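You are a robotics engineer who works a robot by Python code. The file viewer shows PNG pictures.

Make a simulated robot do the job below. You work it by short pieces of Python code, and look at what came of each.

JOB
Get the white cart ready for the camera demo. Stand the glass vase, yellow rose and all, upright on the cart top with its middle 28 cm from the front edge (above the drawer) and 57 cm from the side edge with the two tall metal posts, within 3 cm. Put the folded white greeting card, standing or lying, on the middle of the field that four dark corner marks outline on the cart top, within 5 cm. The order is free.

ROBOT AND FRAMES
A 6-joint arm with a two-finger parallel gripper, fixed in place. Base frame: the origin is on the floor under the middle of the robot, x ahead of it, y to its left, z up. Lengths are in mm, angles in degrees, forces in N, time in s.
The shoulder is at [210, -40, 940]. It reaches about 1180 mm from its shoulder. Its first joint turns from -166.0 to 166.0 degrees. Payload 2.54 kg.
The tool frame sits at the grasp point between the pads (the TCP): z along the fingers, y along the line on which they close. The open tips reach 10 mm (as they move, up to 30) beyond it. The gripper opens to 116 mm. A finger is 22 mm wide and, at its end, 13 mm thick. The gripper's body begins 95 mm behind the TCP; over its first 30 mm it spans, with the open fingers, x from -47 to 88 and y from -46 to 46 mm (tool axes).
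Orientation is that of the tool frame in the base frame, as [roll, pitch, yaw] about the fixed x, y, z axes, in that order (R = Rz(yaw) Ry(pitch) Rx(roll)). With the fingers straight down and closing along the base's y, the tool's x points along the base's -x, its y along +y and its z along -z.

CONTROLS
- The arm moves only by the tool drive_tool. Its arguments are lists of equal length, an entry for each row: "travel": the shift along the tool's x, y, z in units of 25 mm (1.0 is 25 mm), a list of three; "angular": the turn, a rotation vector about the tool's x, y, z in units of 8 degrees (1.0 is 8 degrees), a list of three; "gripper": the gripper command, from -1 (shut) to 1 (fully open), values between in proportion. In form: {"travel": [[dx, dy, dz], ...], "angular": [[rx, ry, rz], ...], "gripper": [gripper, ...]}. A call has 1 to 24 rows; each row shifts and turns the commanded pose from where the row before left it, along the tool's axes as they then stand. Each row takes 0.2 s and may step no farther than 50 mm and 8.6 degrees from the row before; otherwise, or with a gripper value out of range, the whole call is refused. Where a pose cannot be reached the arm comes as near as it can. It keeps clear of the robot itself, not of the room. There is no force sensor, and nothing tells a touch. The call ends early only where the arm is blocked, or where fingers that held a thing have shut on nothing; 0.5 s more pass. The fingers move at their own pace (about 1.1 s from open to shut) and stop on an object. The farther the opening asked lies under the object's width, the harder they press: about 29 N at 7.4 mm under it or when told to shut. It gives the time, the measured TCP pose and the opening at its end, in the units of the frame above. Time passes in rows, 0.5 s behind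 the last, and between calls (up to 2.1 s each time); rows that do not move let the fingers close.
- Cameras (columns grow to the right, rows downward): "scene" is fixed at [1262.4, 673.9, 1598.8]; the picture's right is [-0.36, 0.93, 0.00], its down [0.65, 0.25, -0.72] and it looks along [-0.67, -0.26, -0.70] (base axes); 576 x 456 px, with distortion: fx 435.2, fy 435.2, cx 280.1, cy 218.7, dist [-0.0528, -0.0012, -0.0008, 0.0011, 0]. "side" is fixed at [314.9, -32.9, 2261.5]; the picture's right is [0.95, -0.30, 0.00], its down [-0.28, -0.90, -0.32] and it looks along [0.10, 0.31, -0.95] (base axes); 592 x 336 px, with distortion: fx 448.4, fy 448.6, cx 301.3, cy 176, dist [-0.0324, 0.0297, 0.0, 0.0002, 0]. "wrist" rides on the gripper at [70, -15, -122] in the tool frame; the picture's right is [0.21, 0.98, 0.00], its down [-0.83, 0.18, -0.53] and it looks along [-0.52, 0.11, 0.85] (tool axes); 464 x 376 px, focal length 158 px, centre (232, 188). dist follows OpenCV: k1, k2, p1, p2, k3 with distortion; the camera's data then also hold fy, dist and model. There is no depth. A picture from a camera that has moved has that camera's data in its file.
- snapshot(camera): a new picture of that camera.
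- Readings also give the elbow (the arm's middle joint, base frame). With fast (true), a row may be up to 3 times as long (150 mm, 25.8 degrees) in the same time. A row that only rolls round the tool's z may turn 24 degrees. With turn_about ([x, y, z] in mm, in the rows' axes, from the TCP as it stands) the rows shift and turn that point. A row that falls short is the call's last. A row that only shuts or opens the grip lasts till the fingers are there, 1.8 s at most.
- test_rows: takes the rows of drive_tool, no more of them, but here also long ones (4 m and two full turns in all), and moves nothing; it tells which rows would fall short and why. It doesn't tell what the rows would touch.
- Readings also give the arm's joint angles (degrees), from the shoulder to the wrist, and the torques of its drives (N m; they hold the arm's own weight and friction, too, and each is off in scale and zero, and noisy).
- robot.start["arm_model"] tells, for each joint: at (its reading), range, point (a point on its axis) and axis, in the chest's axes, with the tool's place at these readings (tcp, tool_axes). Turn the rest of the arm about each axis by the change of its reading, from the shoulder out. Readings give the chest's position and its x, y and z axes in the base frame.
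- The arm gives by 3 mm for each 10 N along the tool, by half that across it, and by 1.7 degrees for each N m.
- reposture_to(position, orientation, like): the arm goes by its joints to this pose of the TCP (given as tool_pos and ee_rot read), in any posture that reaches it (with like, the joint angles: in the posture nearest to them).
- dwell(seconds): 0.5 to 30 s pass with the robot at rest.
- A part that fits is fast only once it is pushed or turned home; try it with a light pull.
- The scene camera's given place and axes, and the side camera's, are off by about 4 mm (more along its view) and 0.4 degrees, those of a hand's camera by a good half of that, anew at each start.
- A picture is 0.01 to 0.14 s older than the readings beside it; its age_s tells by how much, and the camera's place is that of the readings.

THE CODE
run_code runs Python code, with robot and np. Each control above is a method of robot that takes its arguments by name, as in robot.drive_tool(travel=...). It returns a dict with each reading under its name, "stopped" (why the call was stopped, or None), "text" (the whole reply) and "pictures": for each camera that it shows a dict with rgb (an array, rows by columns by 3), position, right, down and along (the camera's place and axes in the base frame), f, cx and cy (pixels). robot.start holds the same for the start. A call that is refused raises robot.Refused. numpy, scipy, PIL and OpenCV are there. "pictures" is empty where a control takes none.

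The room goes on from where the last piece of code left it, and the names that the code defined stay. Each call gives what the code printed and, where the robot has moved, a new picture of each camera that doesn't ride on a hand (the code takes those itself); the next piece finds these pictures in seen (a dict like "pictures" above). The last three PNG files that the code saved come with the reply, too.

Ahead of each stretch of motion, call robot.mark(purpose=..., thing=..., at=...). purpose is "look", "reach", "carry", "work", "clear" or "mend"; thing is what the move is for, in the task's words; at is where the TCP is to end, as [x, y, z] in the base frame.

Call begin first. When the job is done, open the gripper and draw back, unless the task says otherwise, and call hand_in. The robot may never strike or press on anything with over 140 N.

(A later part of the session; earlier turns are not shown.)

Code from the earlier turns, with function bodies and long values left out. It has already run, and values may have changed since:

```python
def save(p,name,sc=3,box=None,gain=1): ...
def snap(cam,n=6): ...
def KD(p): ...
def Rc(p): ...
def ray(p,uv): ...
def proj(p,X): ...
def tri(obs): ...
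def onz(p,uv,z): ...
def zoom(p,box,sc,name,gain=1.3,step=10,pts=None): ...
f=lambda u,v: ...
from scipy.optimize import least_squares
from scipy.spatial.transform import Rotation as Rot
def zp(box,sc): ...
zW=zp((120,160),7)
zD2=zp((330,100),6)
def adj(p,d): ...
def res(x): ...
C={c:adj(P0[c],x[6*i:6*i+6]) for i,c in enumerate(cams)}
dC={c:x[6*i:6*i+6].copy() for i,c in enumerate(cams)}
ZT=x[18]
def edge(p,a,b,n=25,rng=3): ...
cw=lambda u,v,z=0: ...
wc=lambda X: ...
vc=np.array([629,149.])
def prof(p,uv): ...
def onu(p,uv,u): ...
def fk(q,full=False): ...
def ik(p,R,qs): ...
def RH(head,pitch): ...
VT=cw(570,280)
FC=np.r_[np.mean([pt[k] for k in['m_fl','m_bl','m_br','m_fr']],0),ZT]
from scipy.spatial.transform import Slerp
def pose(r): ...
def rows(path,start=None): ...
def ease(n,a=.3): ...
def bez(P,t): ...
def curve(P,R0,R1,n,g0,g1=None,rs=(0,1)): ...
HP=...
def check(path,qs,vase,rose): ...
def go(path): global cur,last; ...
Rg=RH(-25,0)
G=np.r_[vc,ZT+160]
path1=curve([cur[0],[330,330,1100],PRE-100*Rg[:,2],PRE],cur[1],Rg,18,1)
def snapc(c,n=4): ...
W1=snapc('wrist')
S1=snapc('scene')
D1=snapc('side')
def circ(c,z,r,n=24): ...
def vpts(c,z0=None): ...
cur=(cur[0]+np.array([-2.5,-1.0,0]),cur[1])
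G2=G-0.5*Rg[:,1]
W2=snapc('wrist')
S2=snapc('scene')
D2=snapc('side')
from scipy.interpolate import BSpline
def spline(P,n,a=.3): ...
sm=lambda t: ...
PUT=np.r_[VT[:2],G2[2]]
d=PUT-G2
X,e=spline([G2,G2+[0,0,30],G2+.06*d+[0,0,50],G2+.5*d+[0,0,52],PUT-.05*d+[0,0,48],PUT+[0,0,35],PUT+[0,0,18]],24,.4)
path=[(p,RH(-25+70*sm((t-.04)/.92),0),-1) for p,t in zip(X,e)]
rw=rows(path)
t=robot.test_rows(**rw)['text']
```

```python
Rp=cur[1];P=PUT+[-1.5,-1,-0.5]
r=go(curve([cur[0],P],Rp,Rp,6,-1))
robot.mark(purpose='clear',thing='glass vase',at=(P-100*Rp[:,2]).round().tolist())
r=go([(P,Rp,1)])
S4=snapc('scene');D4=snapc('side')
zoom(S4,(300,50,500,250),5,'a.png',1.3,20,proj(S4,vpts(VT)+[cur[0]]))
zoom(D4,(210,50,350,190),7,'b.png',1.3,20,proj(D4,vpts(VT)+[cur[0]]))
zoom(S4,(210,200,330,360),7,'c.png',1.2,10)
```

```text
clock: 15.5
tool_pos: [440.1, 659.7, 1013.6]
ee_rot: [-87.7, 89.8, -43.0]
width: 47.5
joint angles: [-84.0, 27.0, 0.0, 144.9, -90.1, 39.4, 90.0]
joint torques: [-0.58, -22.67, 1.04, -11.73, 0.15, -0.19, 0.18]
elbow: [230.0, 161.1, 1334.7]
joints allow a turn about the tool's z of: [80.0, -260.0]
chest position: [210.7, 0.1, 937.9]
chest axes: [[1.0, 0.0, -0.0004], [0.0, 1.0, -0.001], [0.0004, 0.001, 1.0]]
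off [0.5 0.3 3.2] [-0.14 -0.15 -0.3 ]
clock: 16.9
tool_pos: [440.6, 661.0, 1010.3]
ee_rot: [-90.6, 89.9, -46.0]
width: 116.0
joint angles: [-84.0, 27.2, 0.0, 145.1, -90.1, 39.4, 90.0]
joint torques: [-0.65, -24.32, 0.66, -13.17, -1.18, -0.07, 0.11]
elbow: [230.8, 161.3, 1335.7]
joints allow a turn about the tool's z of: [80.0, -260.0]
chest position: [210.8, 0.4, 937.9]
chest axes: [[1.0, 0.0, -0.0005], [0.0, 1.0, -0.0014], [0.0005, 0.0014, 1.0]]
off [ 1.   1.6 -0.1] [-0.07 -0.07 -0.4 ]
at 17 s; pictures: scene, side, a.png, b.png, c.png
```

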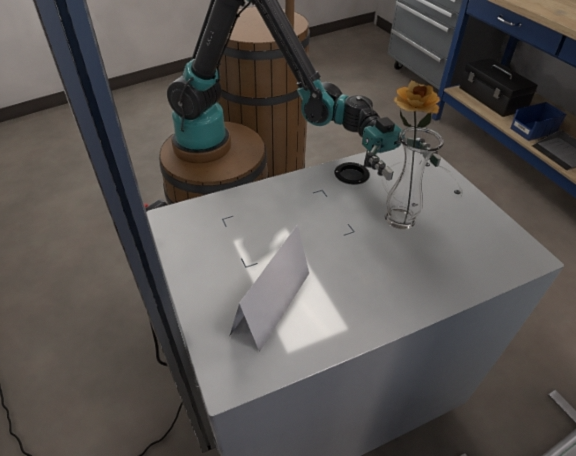

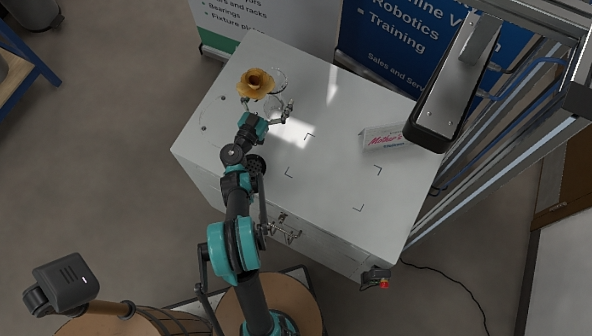

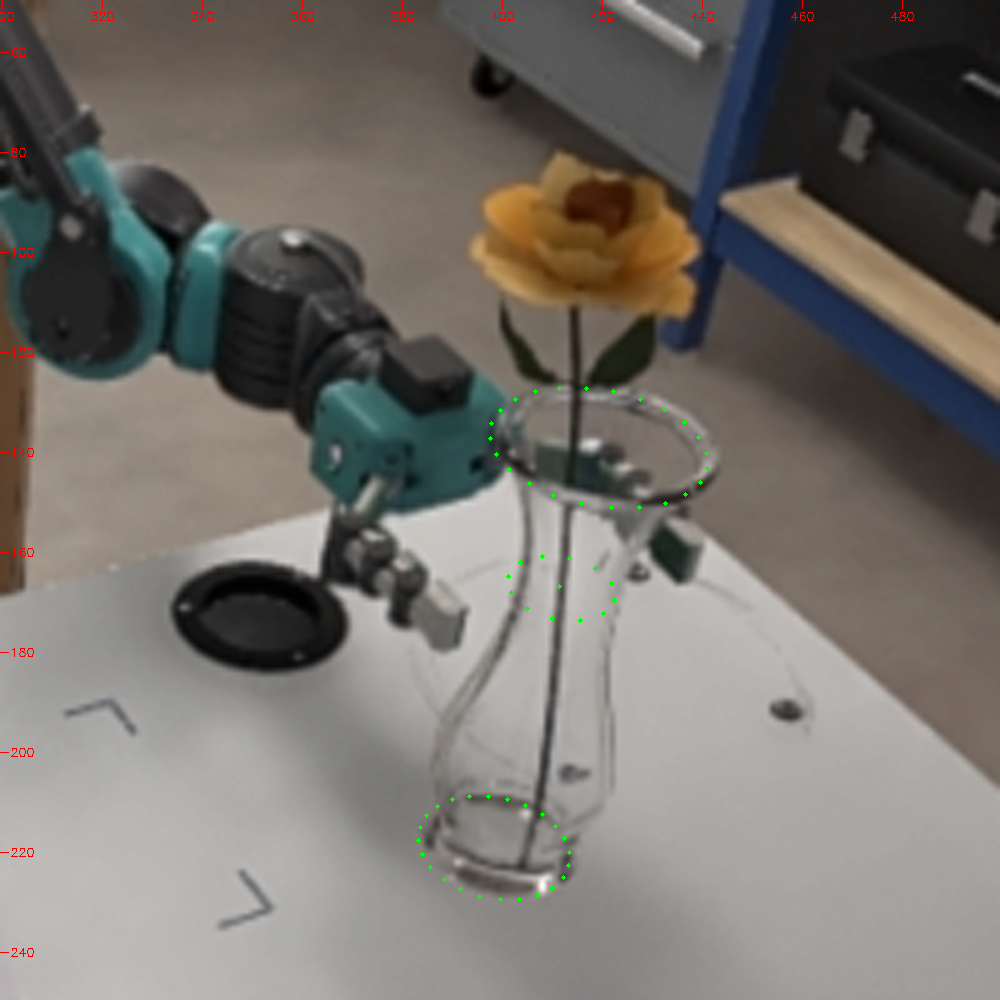

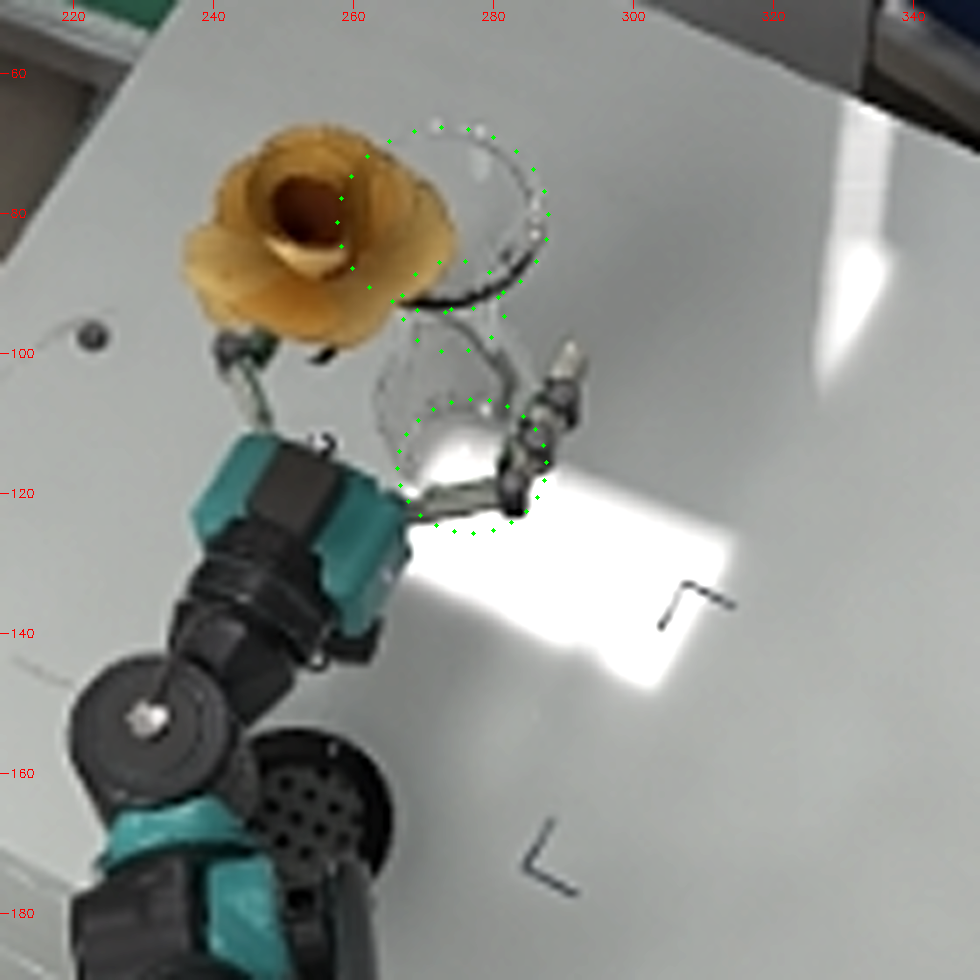

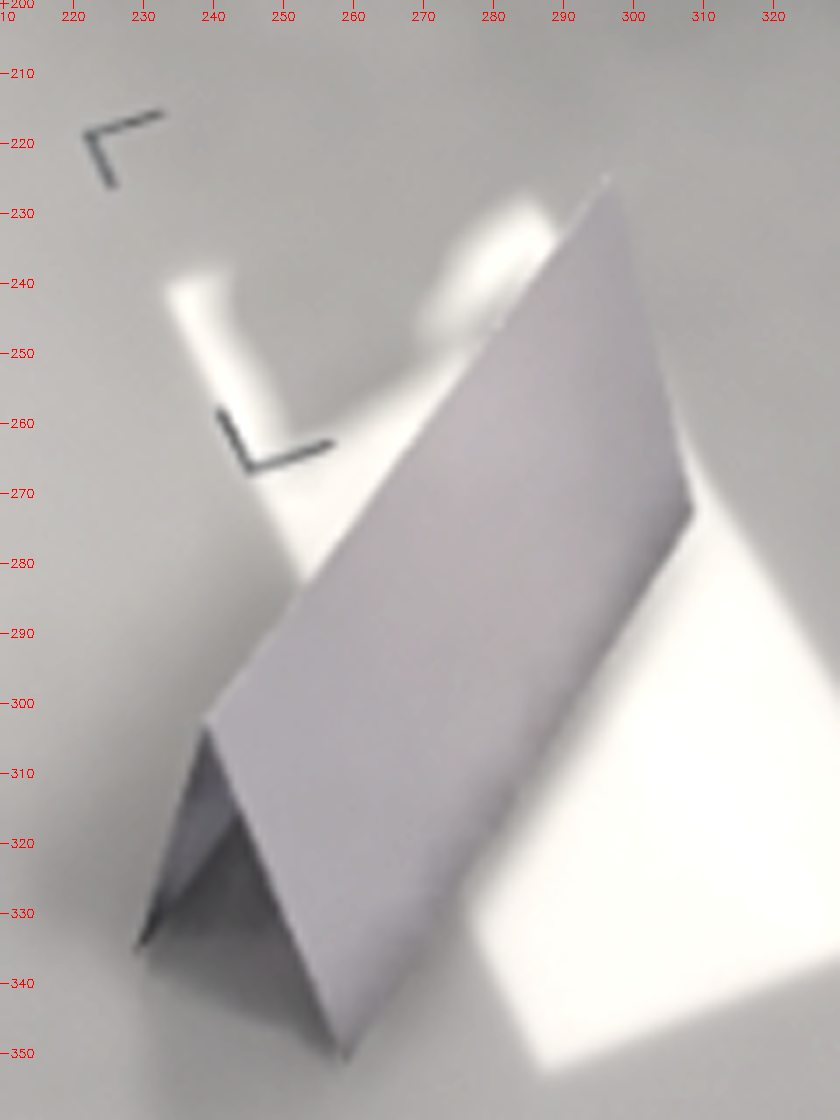

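```python
def card(c):
    cx,cy,yaw,L,H,w=c[:6];z0=ZT+(c[6] if len(c)>6 else 0);a=np.array([np.cos(np.radians(yaw)),np.sin(np.radians(yaw)),0]);b=np.array([-a[1],a[0],0]);o=np.array([cx,cy,z0])
    return {e+k:o+se*L/2*a+dv for e,se in(('n',-1),('f',1)) for k,dv in(('t',np.array([0,0,H])),('l',w*b),('r',-w*b))}
z7=zp((210,200),7);z3=zp((0,0),3)
ob=[(S4,'nt',z7(609,173)),(S4,'nl',z7(695,512)),(S4,'ft',z7(206,720)),(S4,'fr',z7(136,953)),(S4,'fl',z7(344,1064)),
(C['side'],'nt',zD2(209,168)),(C['side'],'nl',zD2(167,210)),(C['side'],'nr',zD2(195,316)),(C['wrist'],'nt',zW(771,733)),(C['wrist'],'nr',zW(722,510)),(C['wrist'],'nl',zW(824,535)),(W1,'ft',z3(1206,471)),(W1,'fr',z3(1319,249))]
so=least_squares(lambda c:np.concatenate([proj(p,card(c)[k])[0]-uv for p,k,uv in ob]),[785,463,-7,215,134,33]);cd=so.x;print(cd.round(1),so.fun.round(1))
def cpts(c):
    k=card(c);return [k[a]+(k[b]-k[a])*t for a,b in[('nt','ft'),('nl','fl'),('nr','fr'),('nt','nl'),('nt','nr'),('ft','fl'),('ft','fr')] for t in np.linspace(0,1,7)]
rose2=tri([(S4,zp((300,50),5)(600,205)),(D4,zp((210,50),7)(308,208))]);print(rose2);rose2=rose2[0]
def check2(path):
    cp=np.array(cpts(cd))
    for p,R,g in path:
        H=p+HP@R.T
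        dv=np.hypot(np.maximum(0,np.linalg.norm(H[:,:2]-VT[:2],axis=1)-46),np.maximum(0,H[:,2]-ZT-238)).min()
        dr=np.hypot(np.maximum(0,np.linalg.norm(H[:,:2]-rose2[:2],axis=1)-55),np.maximum(0,abs(H[:,2]-1140)-46)).min()
        wv=p-245*R[:,2]
        print(p.round(),'wrist',wv.round(),round(np.hypot(*(wv[:2]-[210,-40]))),'table',round(H[:,2].min()-ZT),'vase',round(dv),'rose',round(dr),'card',round(np.linalg.norm(H[:,None]-cp,axis=2).min()),round(g,2))
Rk=RH(cd[2],90);RID=np.array([cd[0],cd[1],ZT+cd[4]]);AB=RID+[0,0,60]
p0=cur[0];b=-Rp[:,2]
X,e=spline([p0,p0+70*b,p0+135*b+[15,-15,0],[470,470,1060],[680,463,1100],AB+[0,0,45],AB],24,.25)
sl=Slerp([0,1],Rot.from_matrix([Rp,Rk]))
def ramp(t,a,b):
    u=np.clip((t-a)/(b-a),0,1);return .5*u+.5*sm(u)
path=[(p,sl(ramp(t,.14,.97)).as_matrix(),1-1.0*sm((t-.35)/.45)) for p,t in zip(X,e)]
check2(path)
rw=rows(path);print(np.linalg.norm(rw['travel'],axis=1).max()*25,np.linalg.norm(rw['angular'],axis=1).max()*8)
print(robot.test_rows(**rw)['text'])
```

```text
[785.9 462.4  -7.5 215.  133.7  33.7] [ 0.4  0.2  0.1  0.3 -0.6  0.3 -0.5 -0.1 -0.4 -0.5  0.2 -0.4 -0.1  0.4 -0.5  0.7 -0.2  0.2 -0.5 -0.1  0.2  0.1  0.9  0.8  0.1  1.2]
(array([ 382.5,  636. , 1163. ]), [[-0.0, 0.0], [-0.0, -0.0]])
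[ 437.  657. 1010.] wrist [ 264.  483. 1010.] 526 table 70 vase 12 rose 37 card 224 1.0
[ 429.  648. 1010.] wrist [ 256.  475. 1010.] 517 table 70 vase 12 rose 37 card 225 1.0
[ 417.  635. 1010.] wrist [ 243.  462. 1010.] 503 table 70 vase 16 rose 42 card 229 1.0
[ 402.  616. 1011.] wrist [ 228.  443. 1011.] 483 table 70 vase 26 rose 56 card 234 1.0
[ 388.  593. 1012.] wrist [ 214.  420. 1013.] 460 table 71 vase 42 rose 70 card 239 1.0
[ 382.  564. 1016.] wrist [ 205.  396. 1030.] 436 table 79 vase 54 rose 65 card 239 1.0
[ 393.  537. 1023.] wrist [ 211.  376. 1054.] 416 table 93 vase 58 rose 56 card 229 1.0
[ 412.  517. 1033.] wrist [ 228.  364. 1084.] 404 table 110 vase 53 rose 44 card 213 1.0
[ 436.  501. 1042.] wrist [ 251.  358. 1115.] 400 table 129 vase 50 rose 37 card 196 1.0
[ 462.  490. 1051.] wrist [ 280.  359. 1148.] 405 table 149 vase 52 rose 42 card 179 0.97
[ 490.  481. 1059.] wrist [ 313.  363. 1181.] 416 table 171 vase 62 rose 59 card 163 0.88
[ 518.  475. 1067.] wrist [ 351.  372. 1212.] 435 table 185 vase 75 rose 75 card 149 0.74
[ 547.  471. 1073.] wrist [ 393.  383. 1241.] 460 table 191 vase 93 rose 94 card 135 0.58
[ 577.  468. 1079.] wrist [ 439.  395. 1267.] 491 table 197 vase 112 rose 114 card 124 0.41
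[ 606.  466. 1084.] wrist [ 487.  408. 1290.] 526 table 203 vase 136 rose 122 card 115 0.25
[ 636.  465. 1087.] wrist [ 538.  420. 1308.] 565 table 209 vase 147 rose 133 card 112 0.12
[ 666.  464. 1090.] wrist [ 590.  431. 1321.] 605 table 215 vase 163 rose 155 card 109 0.03
[ 696.  464. 1092.] wrist [ 641.  442. 1330.] 646 table 219 vase 185 rose 184 card 109 0.0
[ 725.  463. 1091.] wrist [ 690.  450. 1333.] 686 table 222 vase 210 rose 216 card 109 0.0
[ 753.  463. 1086.] wrist [ 734.  456. 1330.] 721 table 219 vase 233 rose 247 card 106 0.0
[ 773.  462. 1075.] wrist [ 767.  460. 1320.] 748 table 210 vase 250 rose 271 card 97 0.0
[ 784.  462. 1060.] wrist [ 784.  462. 1305.] 762 table 197 vase 257 rose 283 card 86 0.0
[ 786.  462. 1049.] wrist [ 786.  462. 1294.] 764 table 186 vase 256 rose 285 card 79 0.0
[ 786.  462. 1045.] wrist [ 786.  462. 1290.] 764 table 182 vase 255 rose 285 card 76 0.0
29.987377423295282 7.738398813218276
every row is in reach
at 17 s; pictures: scene, side
```

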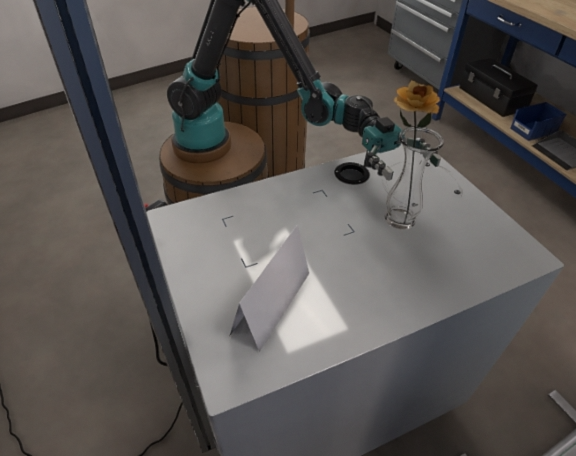

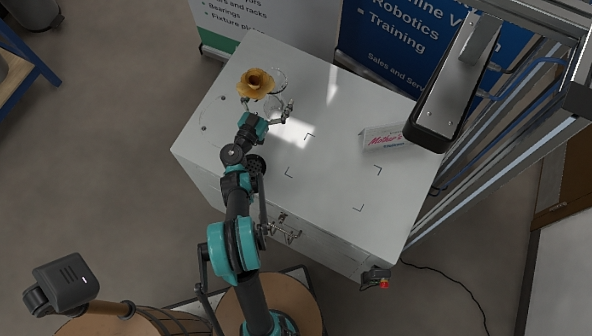

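```python
X,e=spline([p0,p0+75*b,p0+135*b+[10,-10,0],[465,458,1055],[680,460,1095],AB+[0,0,42],AB],24,.25)
path=[(p,sl(ramp(t,.15,.97)).as_matrix(),1-1.0*sm((t-.35)/.45)) for p,t in zip(X,e)]
t=robot.test_rows(**rows(path))['text'];print(t)
if 'every row' in t:
    robot.mark(purpose='reach',thing='folded white greeting card',at=RID.round().tolist())
    r=go(path)
    W5=snapc('wrist');S5=snapc('scene');D5=snapc('side')
    zoom(W5,(80,0,400,320),3,'a.png',1.2,20,proj(W5,cpts(cd)))
    zoom(S5,(180,130,360,360),5,'b.png',1.3,10,proj(S5,cpts(cd)+[cur[0]]))
```

```text
every row is in reach
clock: 22.3
tool_pos: [785.7, 460.0, 1046.1]
ee_rot: [180.0, 0.0, 172.3]
width: 59.8
joint angles: [-41.0, 36.7, 0.0, 90.7, 0.0, 89.9, 48.7]
joint torques: [-0.72, -31.83, 0.66, -17.95, -0.05, 0.05, 0.21]
elbow: [408.9, 134.4, 1297.7]
joints allow a turn about the tool's z of: [120.0, -220.0]
chest position: [211.2, 0.2, 937.8]
chest axes: [[1.0, 0.0, -0.0009], [0.0, 1.0, -0.0012], [0.0009, 0.0012, 1.0]]
off [-0.2 -2.4  1.5] [ 0.   -0.   -0.25]
at 22 s; pictures: scene, side, a.png, b.png
```

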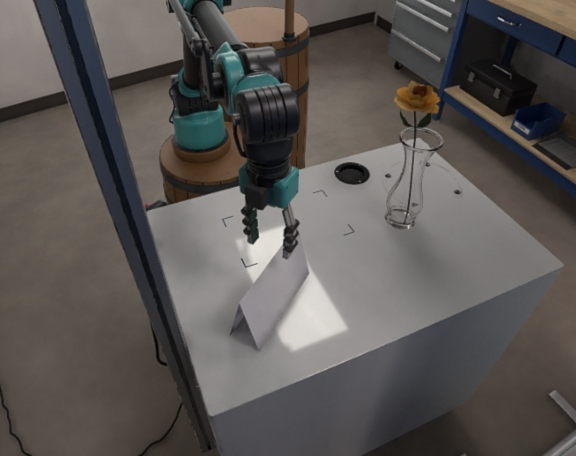

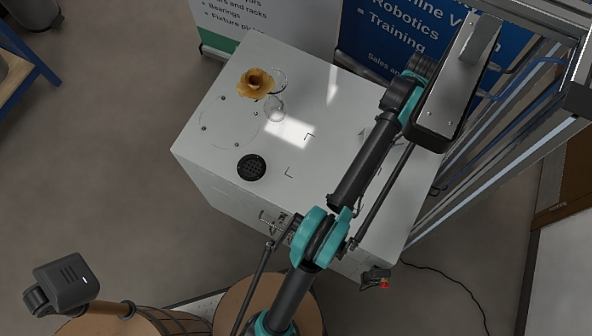

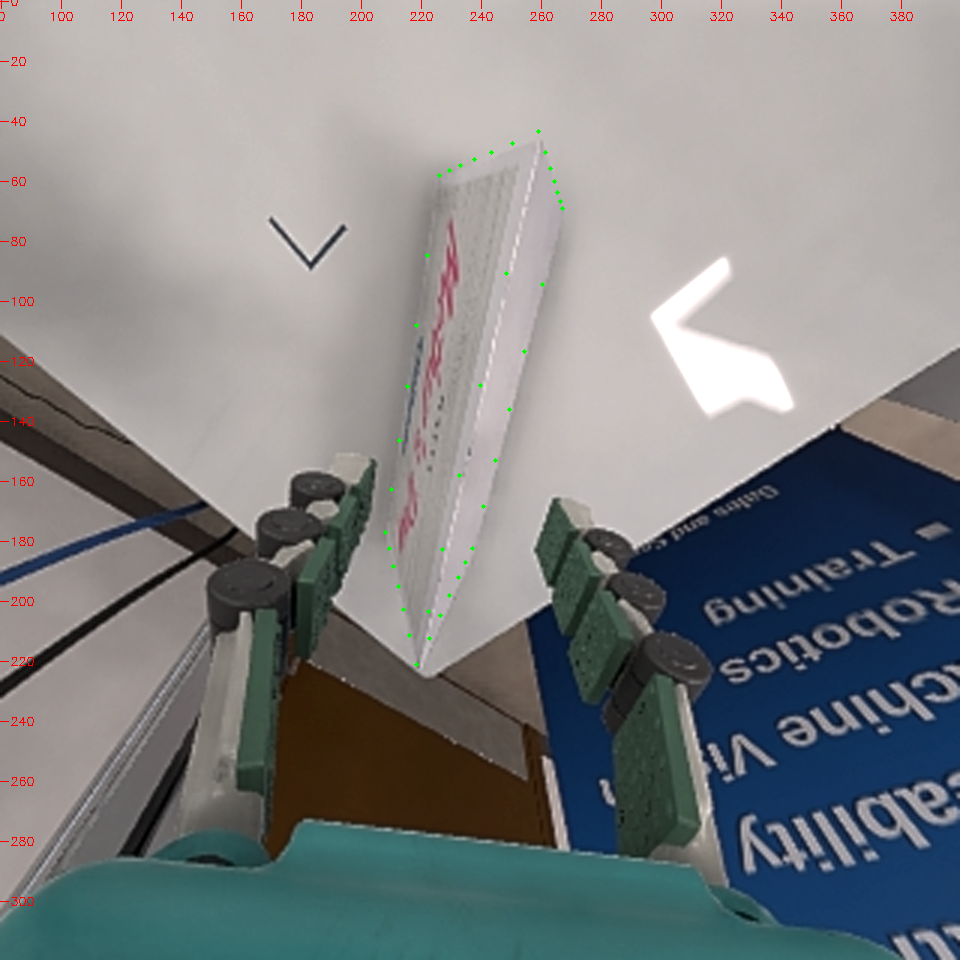

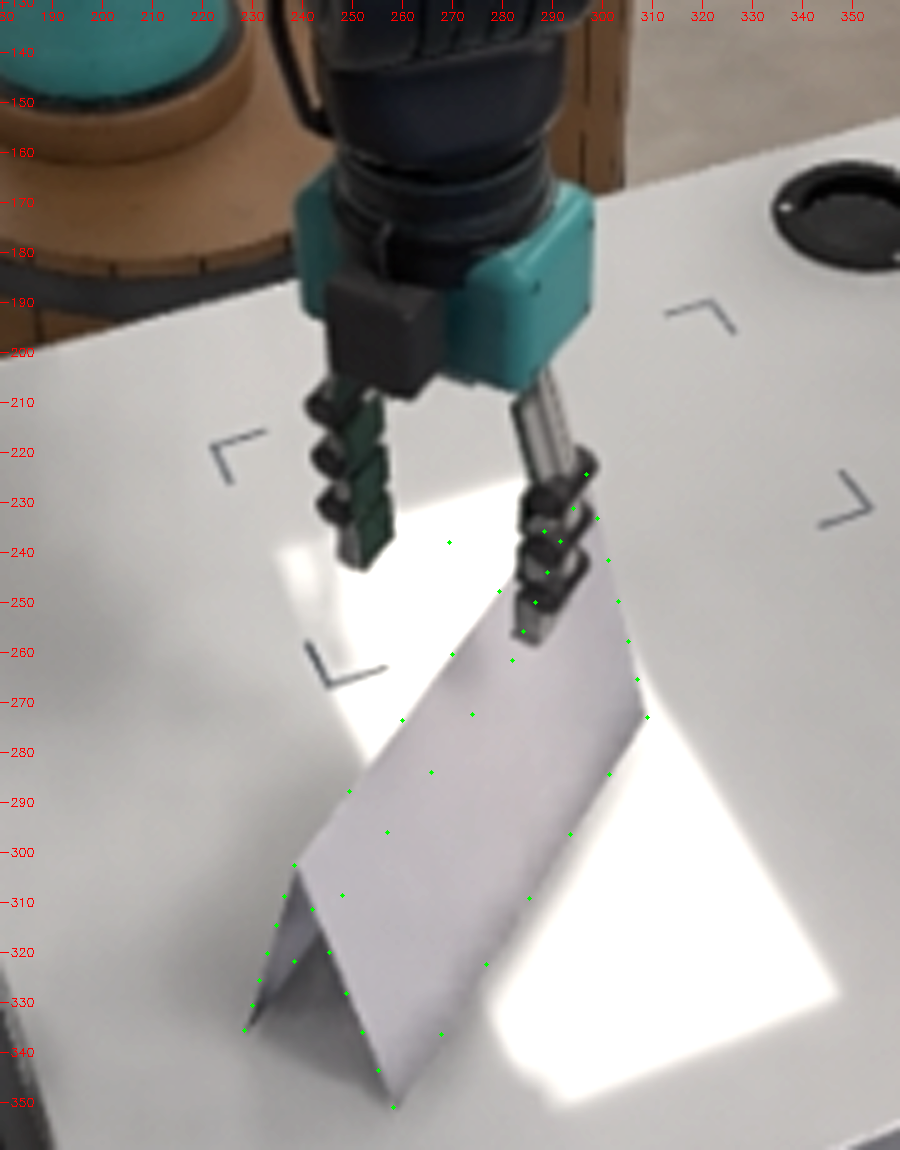

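```python
zz=zp((80,0),3);m=pose(last)
tips=[(m[1].T@(onz(W5,zz(*u),m[0][2]-28)-m[0])).round(1) for u in[(376,460),(374,492),(555,500),(535,545)]];print(tips)
rid=[(m[1].T@(onz(W5,zz(*u),RID[2])-m[0])).round(1) for u in[(540,140),(483,388),(419,665)]];print(rid)
dy=np.mean([a[1] for a in rid])-np.mean([a[1] for a in tips]);dx=(rid[0][0]+rid[2][0])/2;print(dx,dy)
GC=RID+[0,0,-5]+Rk[:,1]*np.clip(dy,-3,3)
r=go(curve([cur[0],GC],Rk,Rk,7,0,-.3)+[(GC,Rk,-.78)])
W6=snapc('wrist');S6=snapc('scene')
zoom(W6,(80,0,400,320),3,'a.png',1.2,20,proj(W6,cpts(cd)))
zoom(S6,(180,130,360,360),5,'b.png',1.3,10,proj(S6,cpts(cd)+[cur[0]]))
```

```text
[array([ 12.4, -28.6,  28. ]), array([  1. , -27.9,  28. ]), array([11.3, 33.1, 28. ]), array([-7.2, 31.7, 28. ])]
[array([106. ,   2.8,  61.5]), array([35.3,  3.3, 61.5]), array([-107.3,    4.1,   61.5])]
-0.6499999999999986 1.3249999999999997
clock: 24.5
tool_pos: [786.2, 461.8, 982.0]
ee_rot: [-179.6, -0.1, 172.4]
width: 12.8
joint angles: [-41.0, 38.0, 0.0, 99.1, -0.1, 90.3, 48.7]
joint torques: [-1.05, -32.08, 1.15, -16.08, -0.15, 0.05, 0.2]
elbow: [418.6, 141.7, 1290.7]
joints allow a turn about the tool's z of: [120.0, -220.0]
chest position: [211.1, 0.1, 937.8]
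chest axes: [[1.0, 0.0, -0.0008], [0.0, 1.0, -0.0011], [0.0008, 0.0011, 1.0]]
off [ 0.1 -1.9  2.4] [-0.38  0.15 -0.15]
at 25 s; pictures: scene, side, a.png, b.png
```

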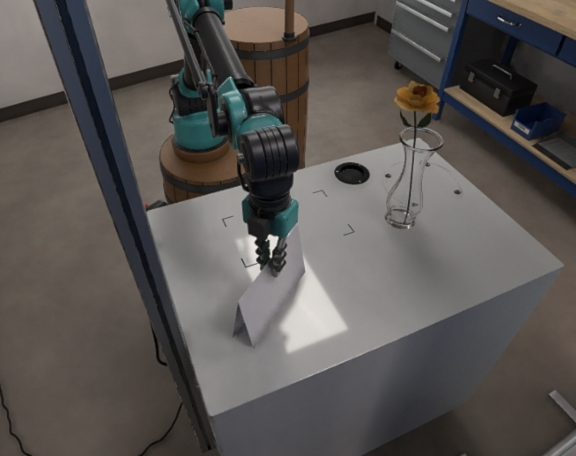

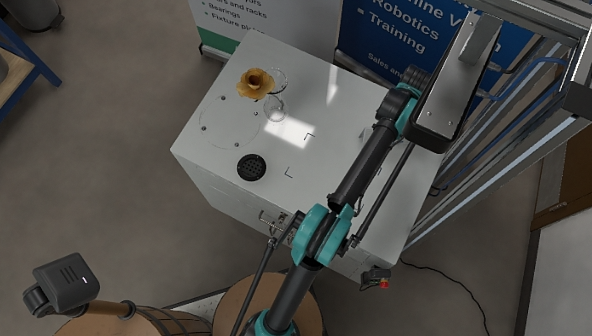

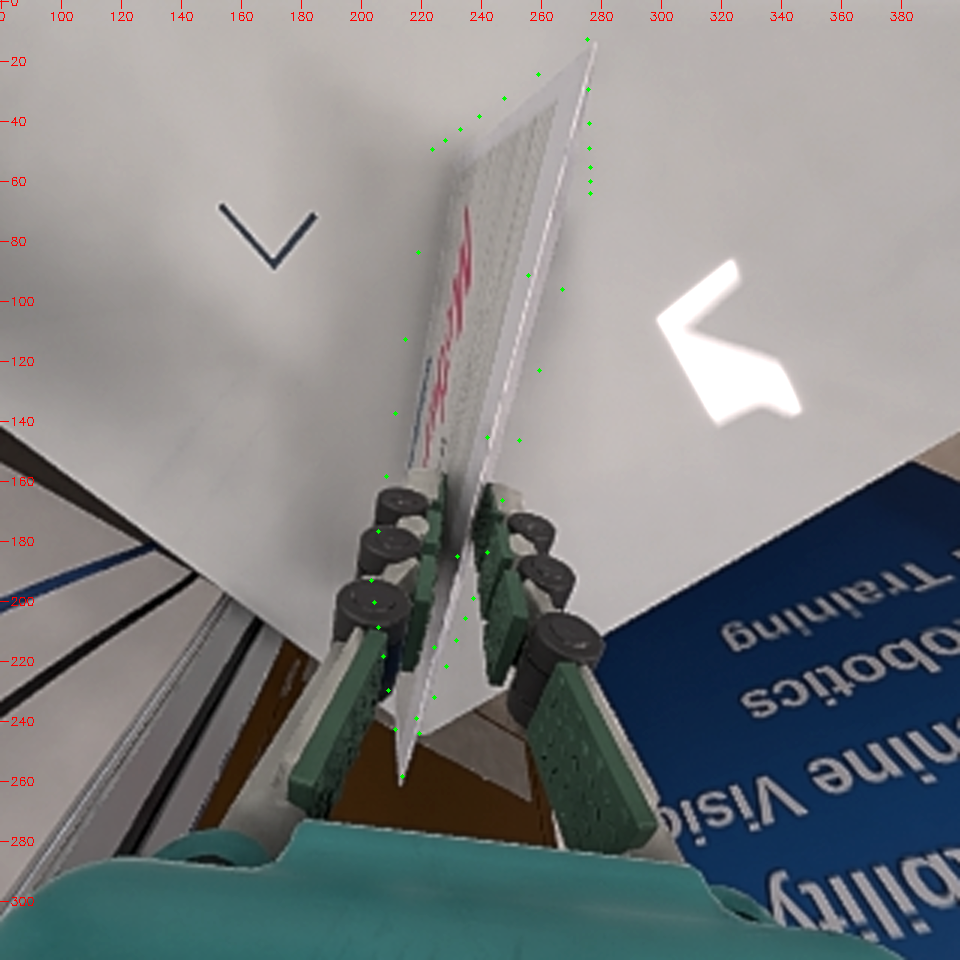

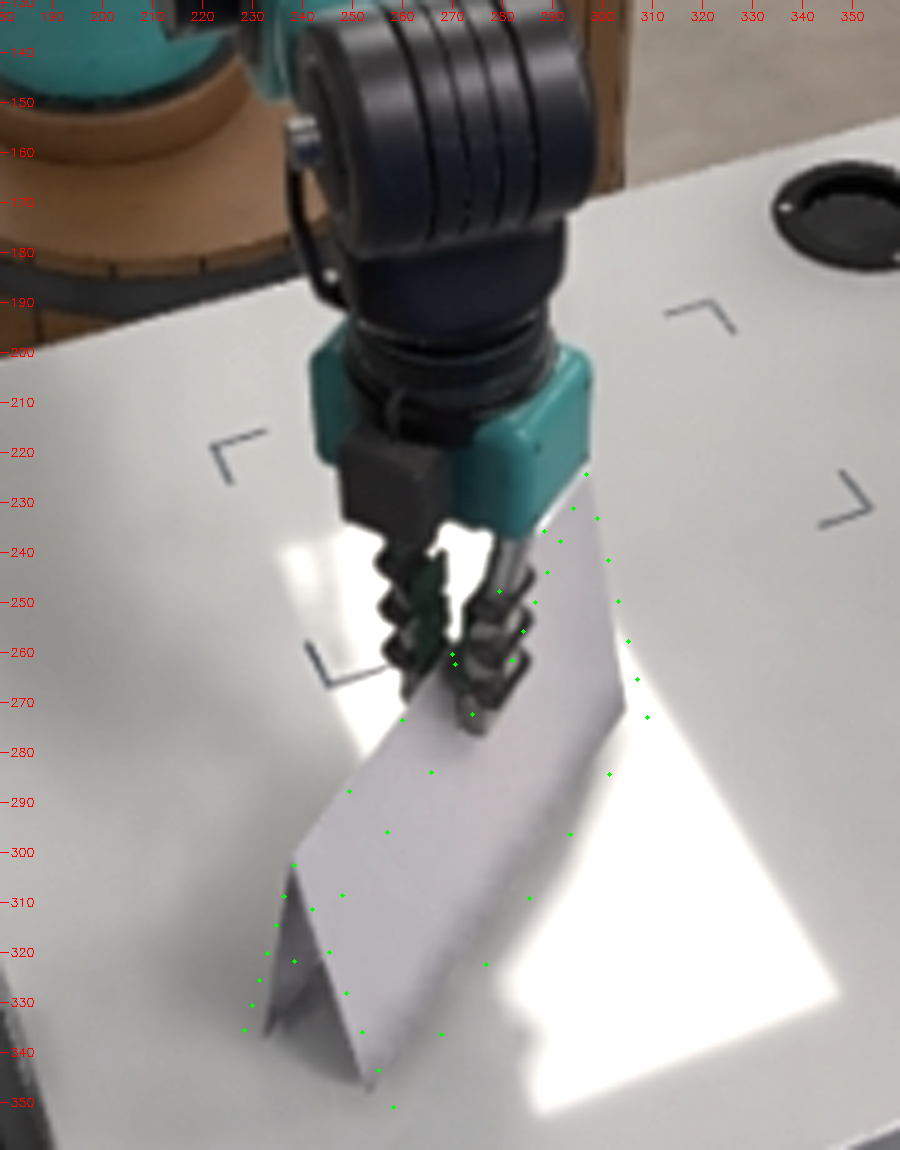

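```python
r=go([(GC,Rk,-1)])
W7=snapc('wrist');S7=snapc('scene')
zoom(W7,(80,0,400,320),3,'a.png',1.2,20)
zoom(S7,(180,130,360,360),5,'b.png',1.3,10,proj(S7,cpts(cd)+[cur[0]]))
```

```text
clock: 25.6
tool_pos: [785.8, 462.5, 980.1]
ee_rot: [-179.7, 0.1, 172.3]
width: 1.2
joint angles: [-41.1, 37.9, 0.0, 99.3, -0.2, 90.1, 48.8]
joint torques: [-0.55, -33.19, 0.44, -17.54, -0.01, -0.02, 0.09]
elbow: [416.6, 136.6, 1289.1]
joints allow a turn about the tool's z of: [120.0, -220.0]
chest position: [211.2, 0.2, 937.8]
chest axes: [[1.0, 0.0, -0.0009], [0.0, 1.0, -0.0012], [0.0009, 0.0012, 1.0]]
off [-0.3 -1.2  0.5] [-0.31 -0.06 -0.25]
at 26 s; pictures: scene, side, a.png, b.png
```

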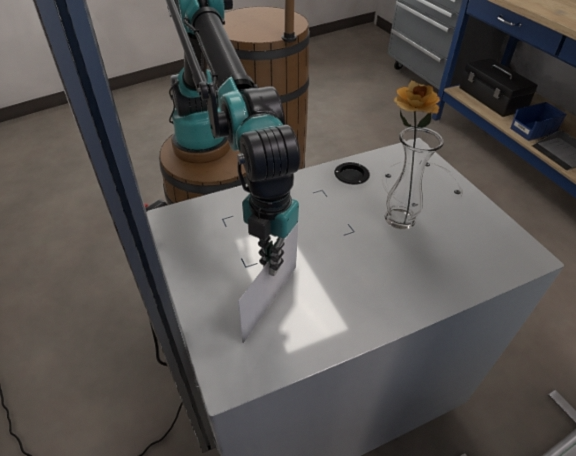

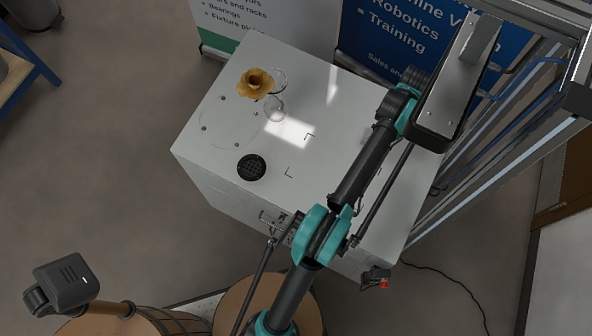

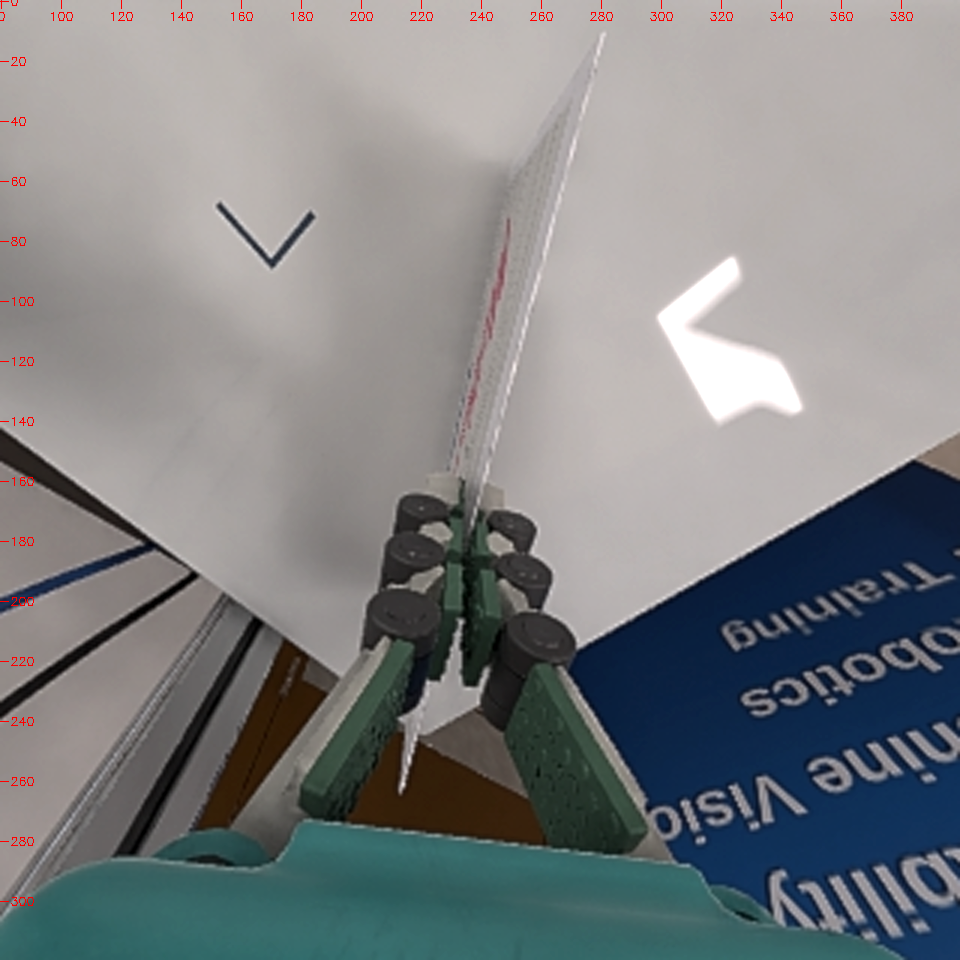

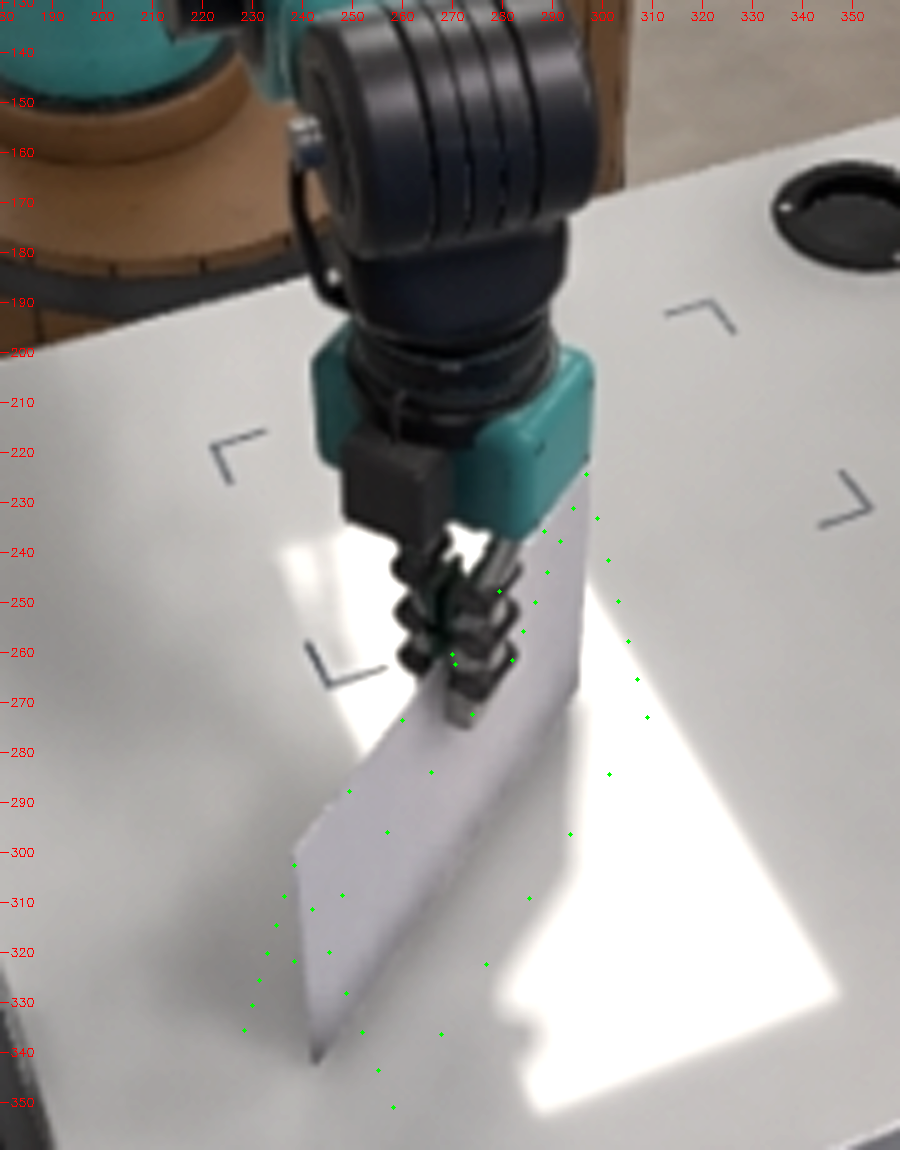

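```python
PC=np.r_[FC[:2],GC[2]+1.0];d=PC-GC
X,e=spline([GC,GC+[0,0,25],GC+.15*d+[0,0,42],PC-.15*d+[0,0,42],PC+[0,0,25],PC],17,.4)
path=[(p,RH(cd[2]+(-45-cd[2])*sm((t-.06)/.85),90),-1) for p,t in zip(X,e)]
t=robot.test_rows(**rows(path))['text'];print(t)
if 'every row' in t:
    robot.mark(purpose='carry',thing='folded white greeting card',at=PC.round().tolist())
    r=go(path)
    W8=snapc('wrist');S8=snapc('scene')
    cf=[FC[0],FC[1],-45,215,138,0]
    zoom(W8,(80,0,400,320),3,'a.png',1.2,20,proj(W8,cpts(cf)))
    zoom(S8,(200,100,380,290),5,'b.png',1.3,10,proj(S8,cpts(cf)+[cur[0]]))
```

```text
every row is in reach
clock: 29.3
tool_pos: [563.1, 411.3, 982.8]
ee_rot: [-179.7, -0.1, 134.8]
width: 1.2
joint angles: [-51.9, 13.6, 0.0, 111.4, 0.2, 90.2, 97.1]
joint torques: [-1.05, -20.13, 0.23, -17.09, 0.17, 0.13, 0.12]
elbow: [273.0, 39.6, 1375.7]
joints allow a turn about the tool's z of: [70.0, -270.0]
chest position: [210.9, 1.2, 939.6]
chest axes: [[1.0, 0.0, -0.0007], [0.0, 1.0, -0.0009], [0.0007, 0.0009, 1.0]]
off [ 0.9 -0.4  2.2] [-0.14  0.28 -0.2 ]
at 29 s; pictures: scene, side, a.png, b.png
```

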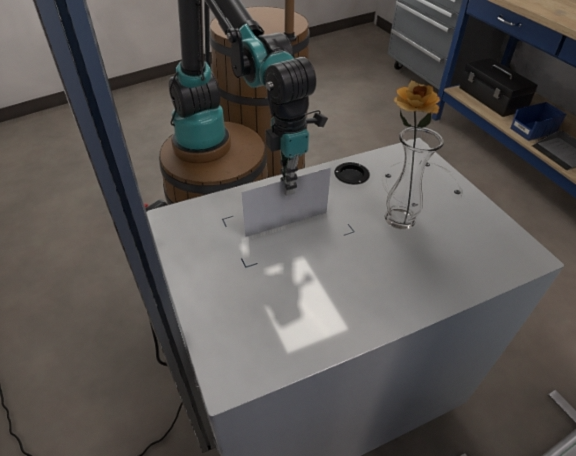

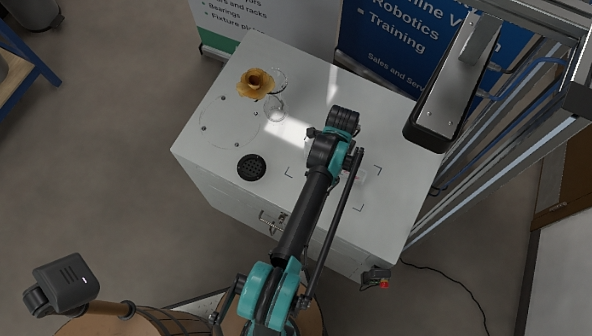

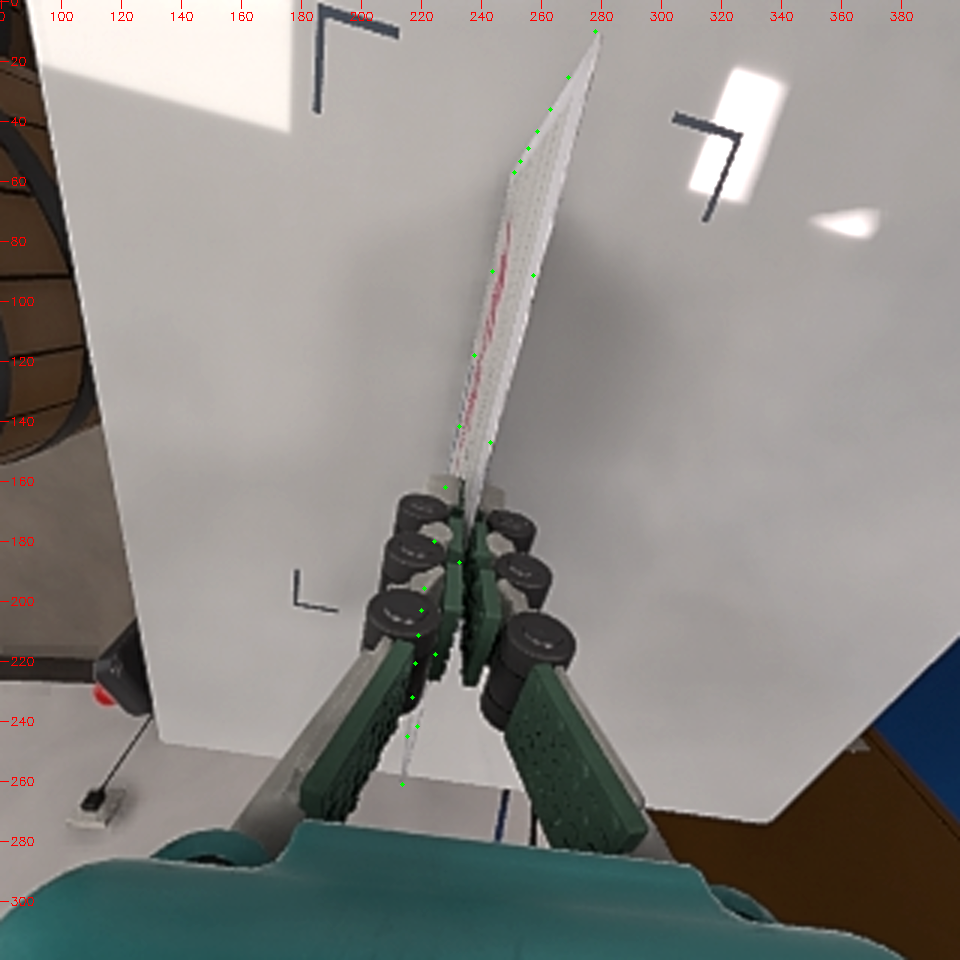

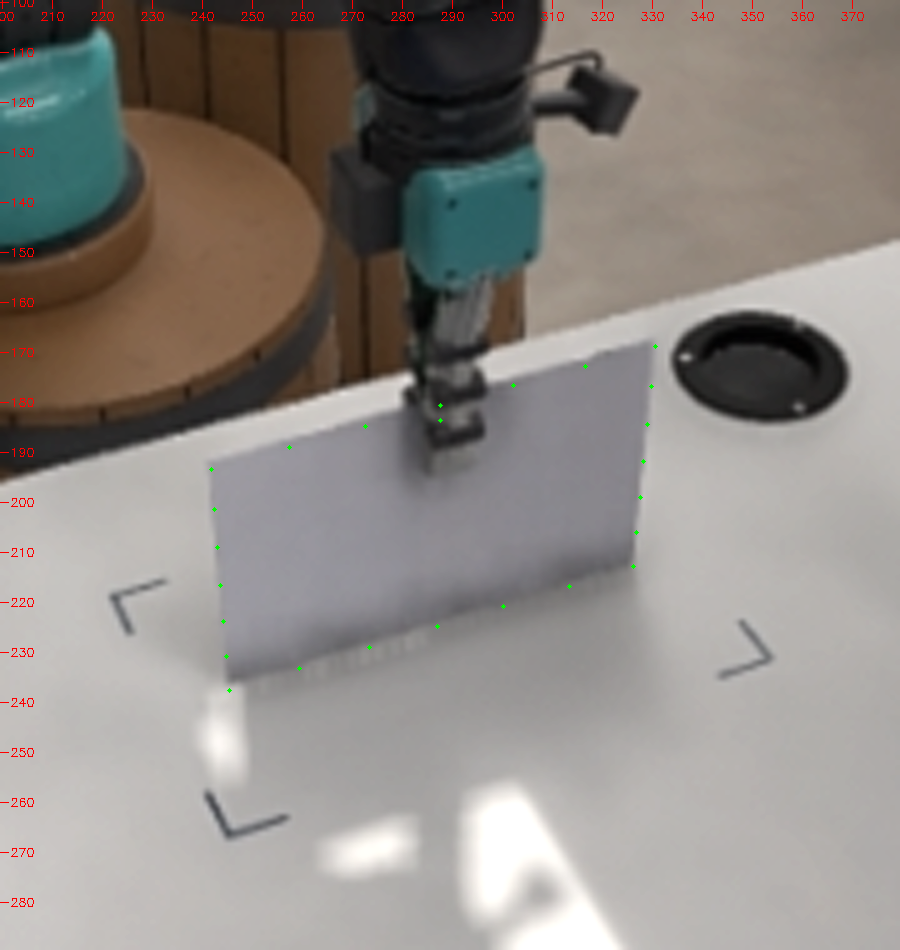

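```python
robot.mark(purpose='clear',thing='folded white greeting card',at=(PC+[0,0,170]).round().tolist())
Rf=cur[1]
r=go([(PC,Rf,-.62)])
W9=snapc('wrist');S9=snapc('scene')
cf=[FC[0],FC[1],-45,215,133.7,33.7]
zoom(W9,(80,0,400,320),3,'a.png',1.2,20,proj(W9,cpts(cf)))
zoom(S9,(200,100,380,290),5,'b.png',1.3,10,proj(S9,cpts(cf)+[cur[0]]))
```

```text
clock: 30.1
tool_pos: [563.0, 411.6, 983.1]
ee_rot: [180.0, 0.1, 134.8]
width: 21.8
joint angles: [-52.1, 13.4, 0.0, 111.4, -0.1, 89.9, 97.2]
joint torques: [-0.84, -19.92, 0.44, -16.67, 0.06, -0.05, 0.09]
elbow: [271.6, 40.8, 1375.1]
joints allow a turn about the tool's z of: [70.0, -270.0]
chest position: [210.8, 1.2, 939.6]
chest axes: [[1.0, 0.0, -0.0007], [0.0, 1.0, -0.0009], [0.0007, 0.0009, 1.0]]
off [ 0.8 -0.1  2.5] [-0.07 -0.07 -0.2 ]
at 30 s; pictures: scene, side, a.png, b.png
```

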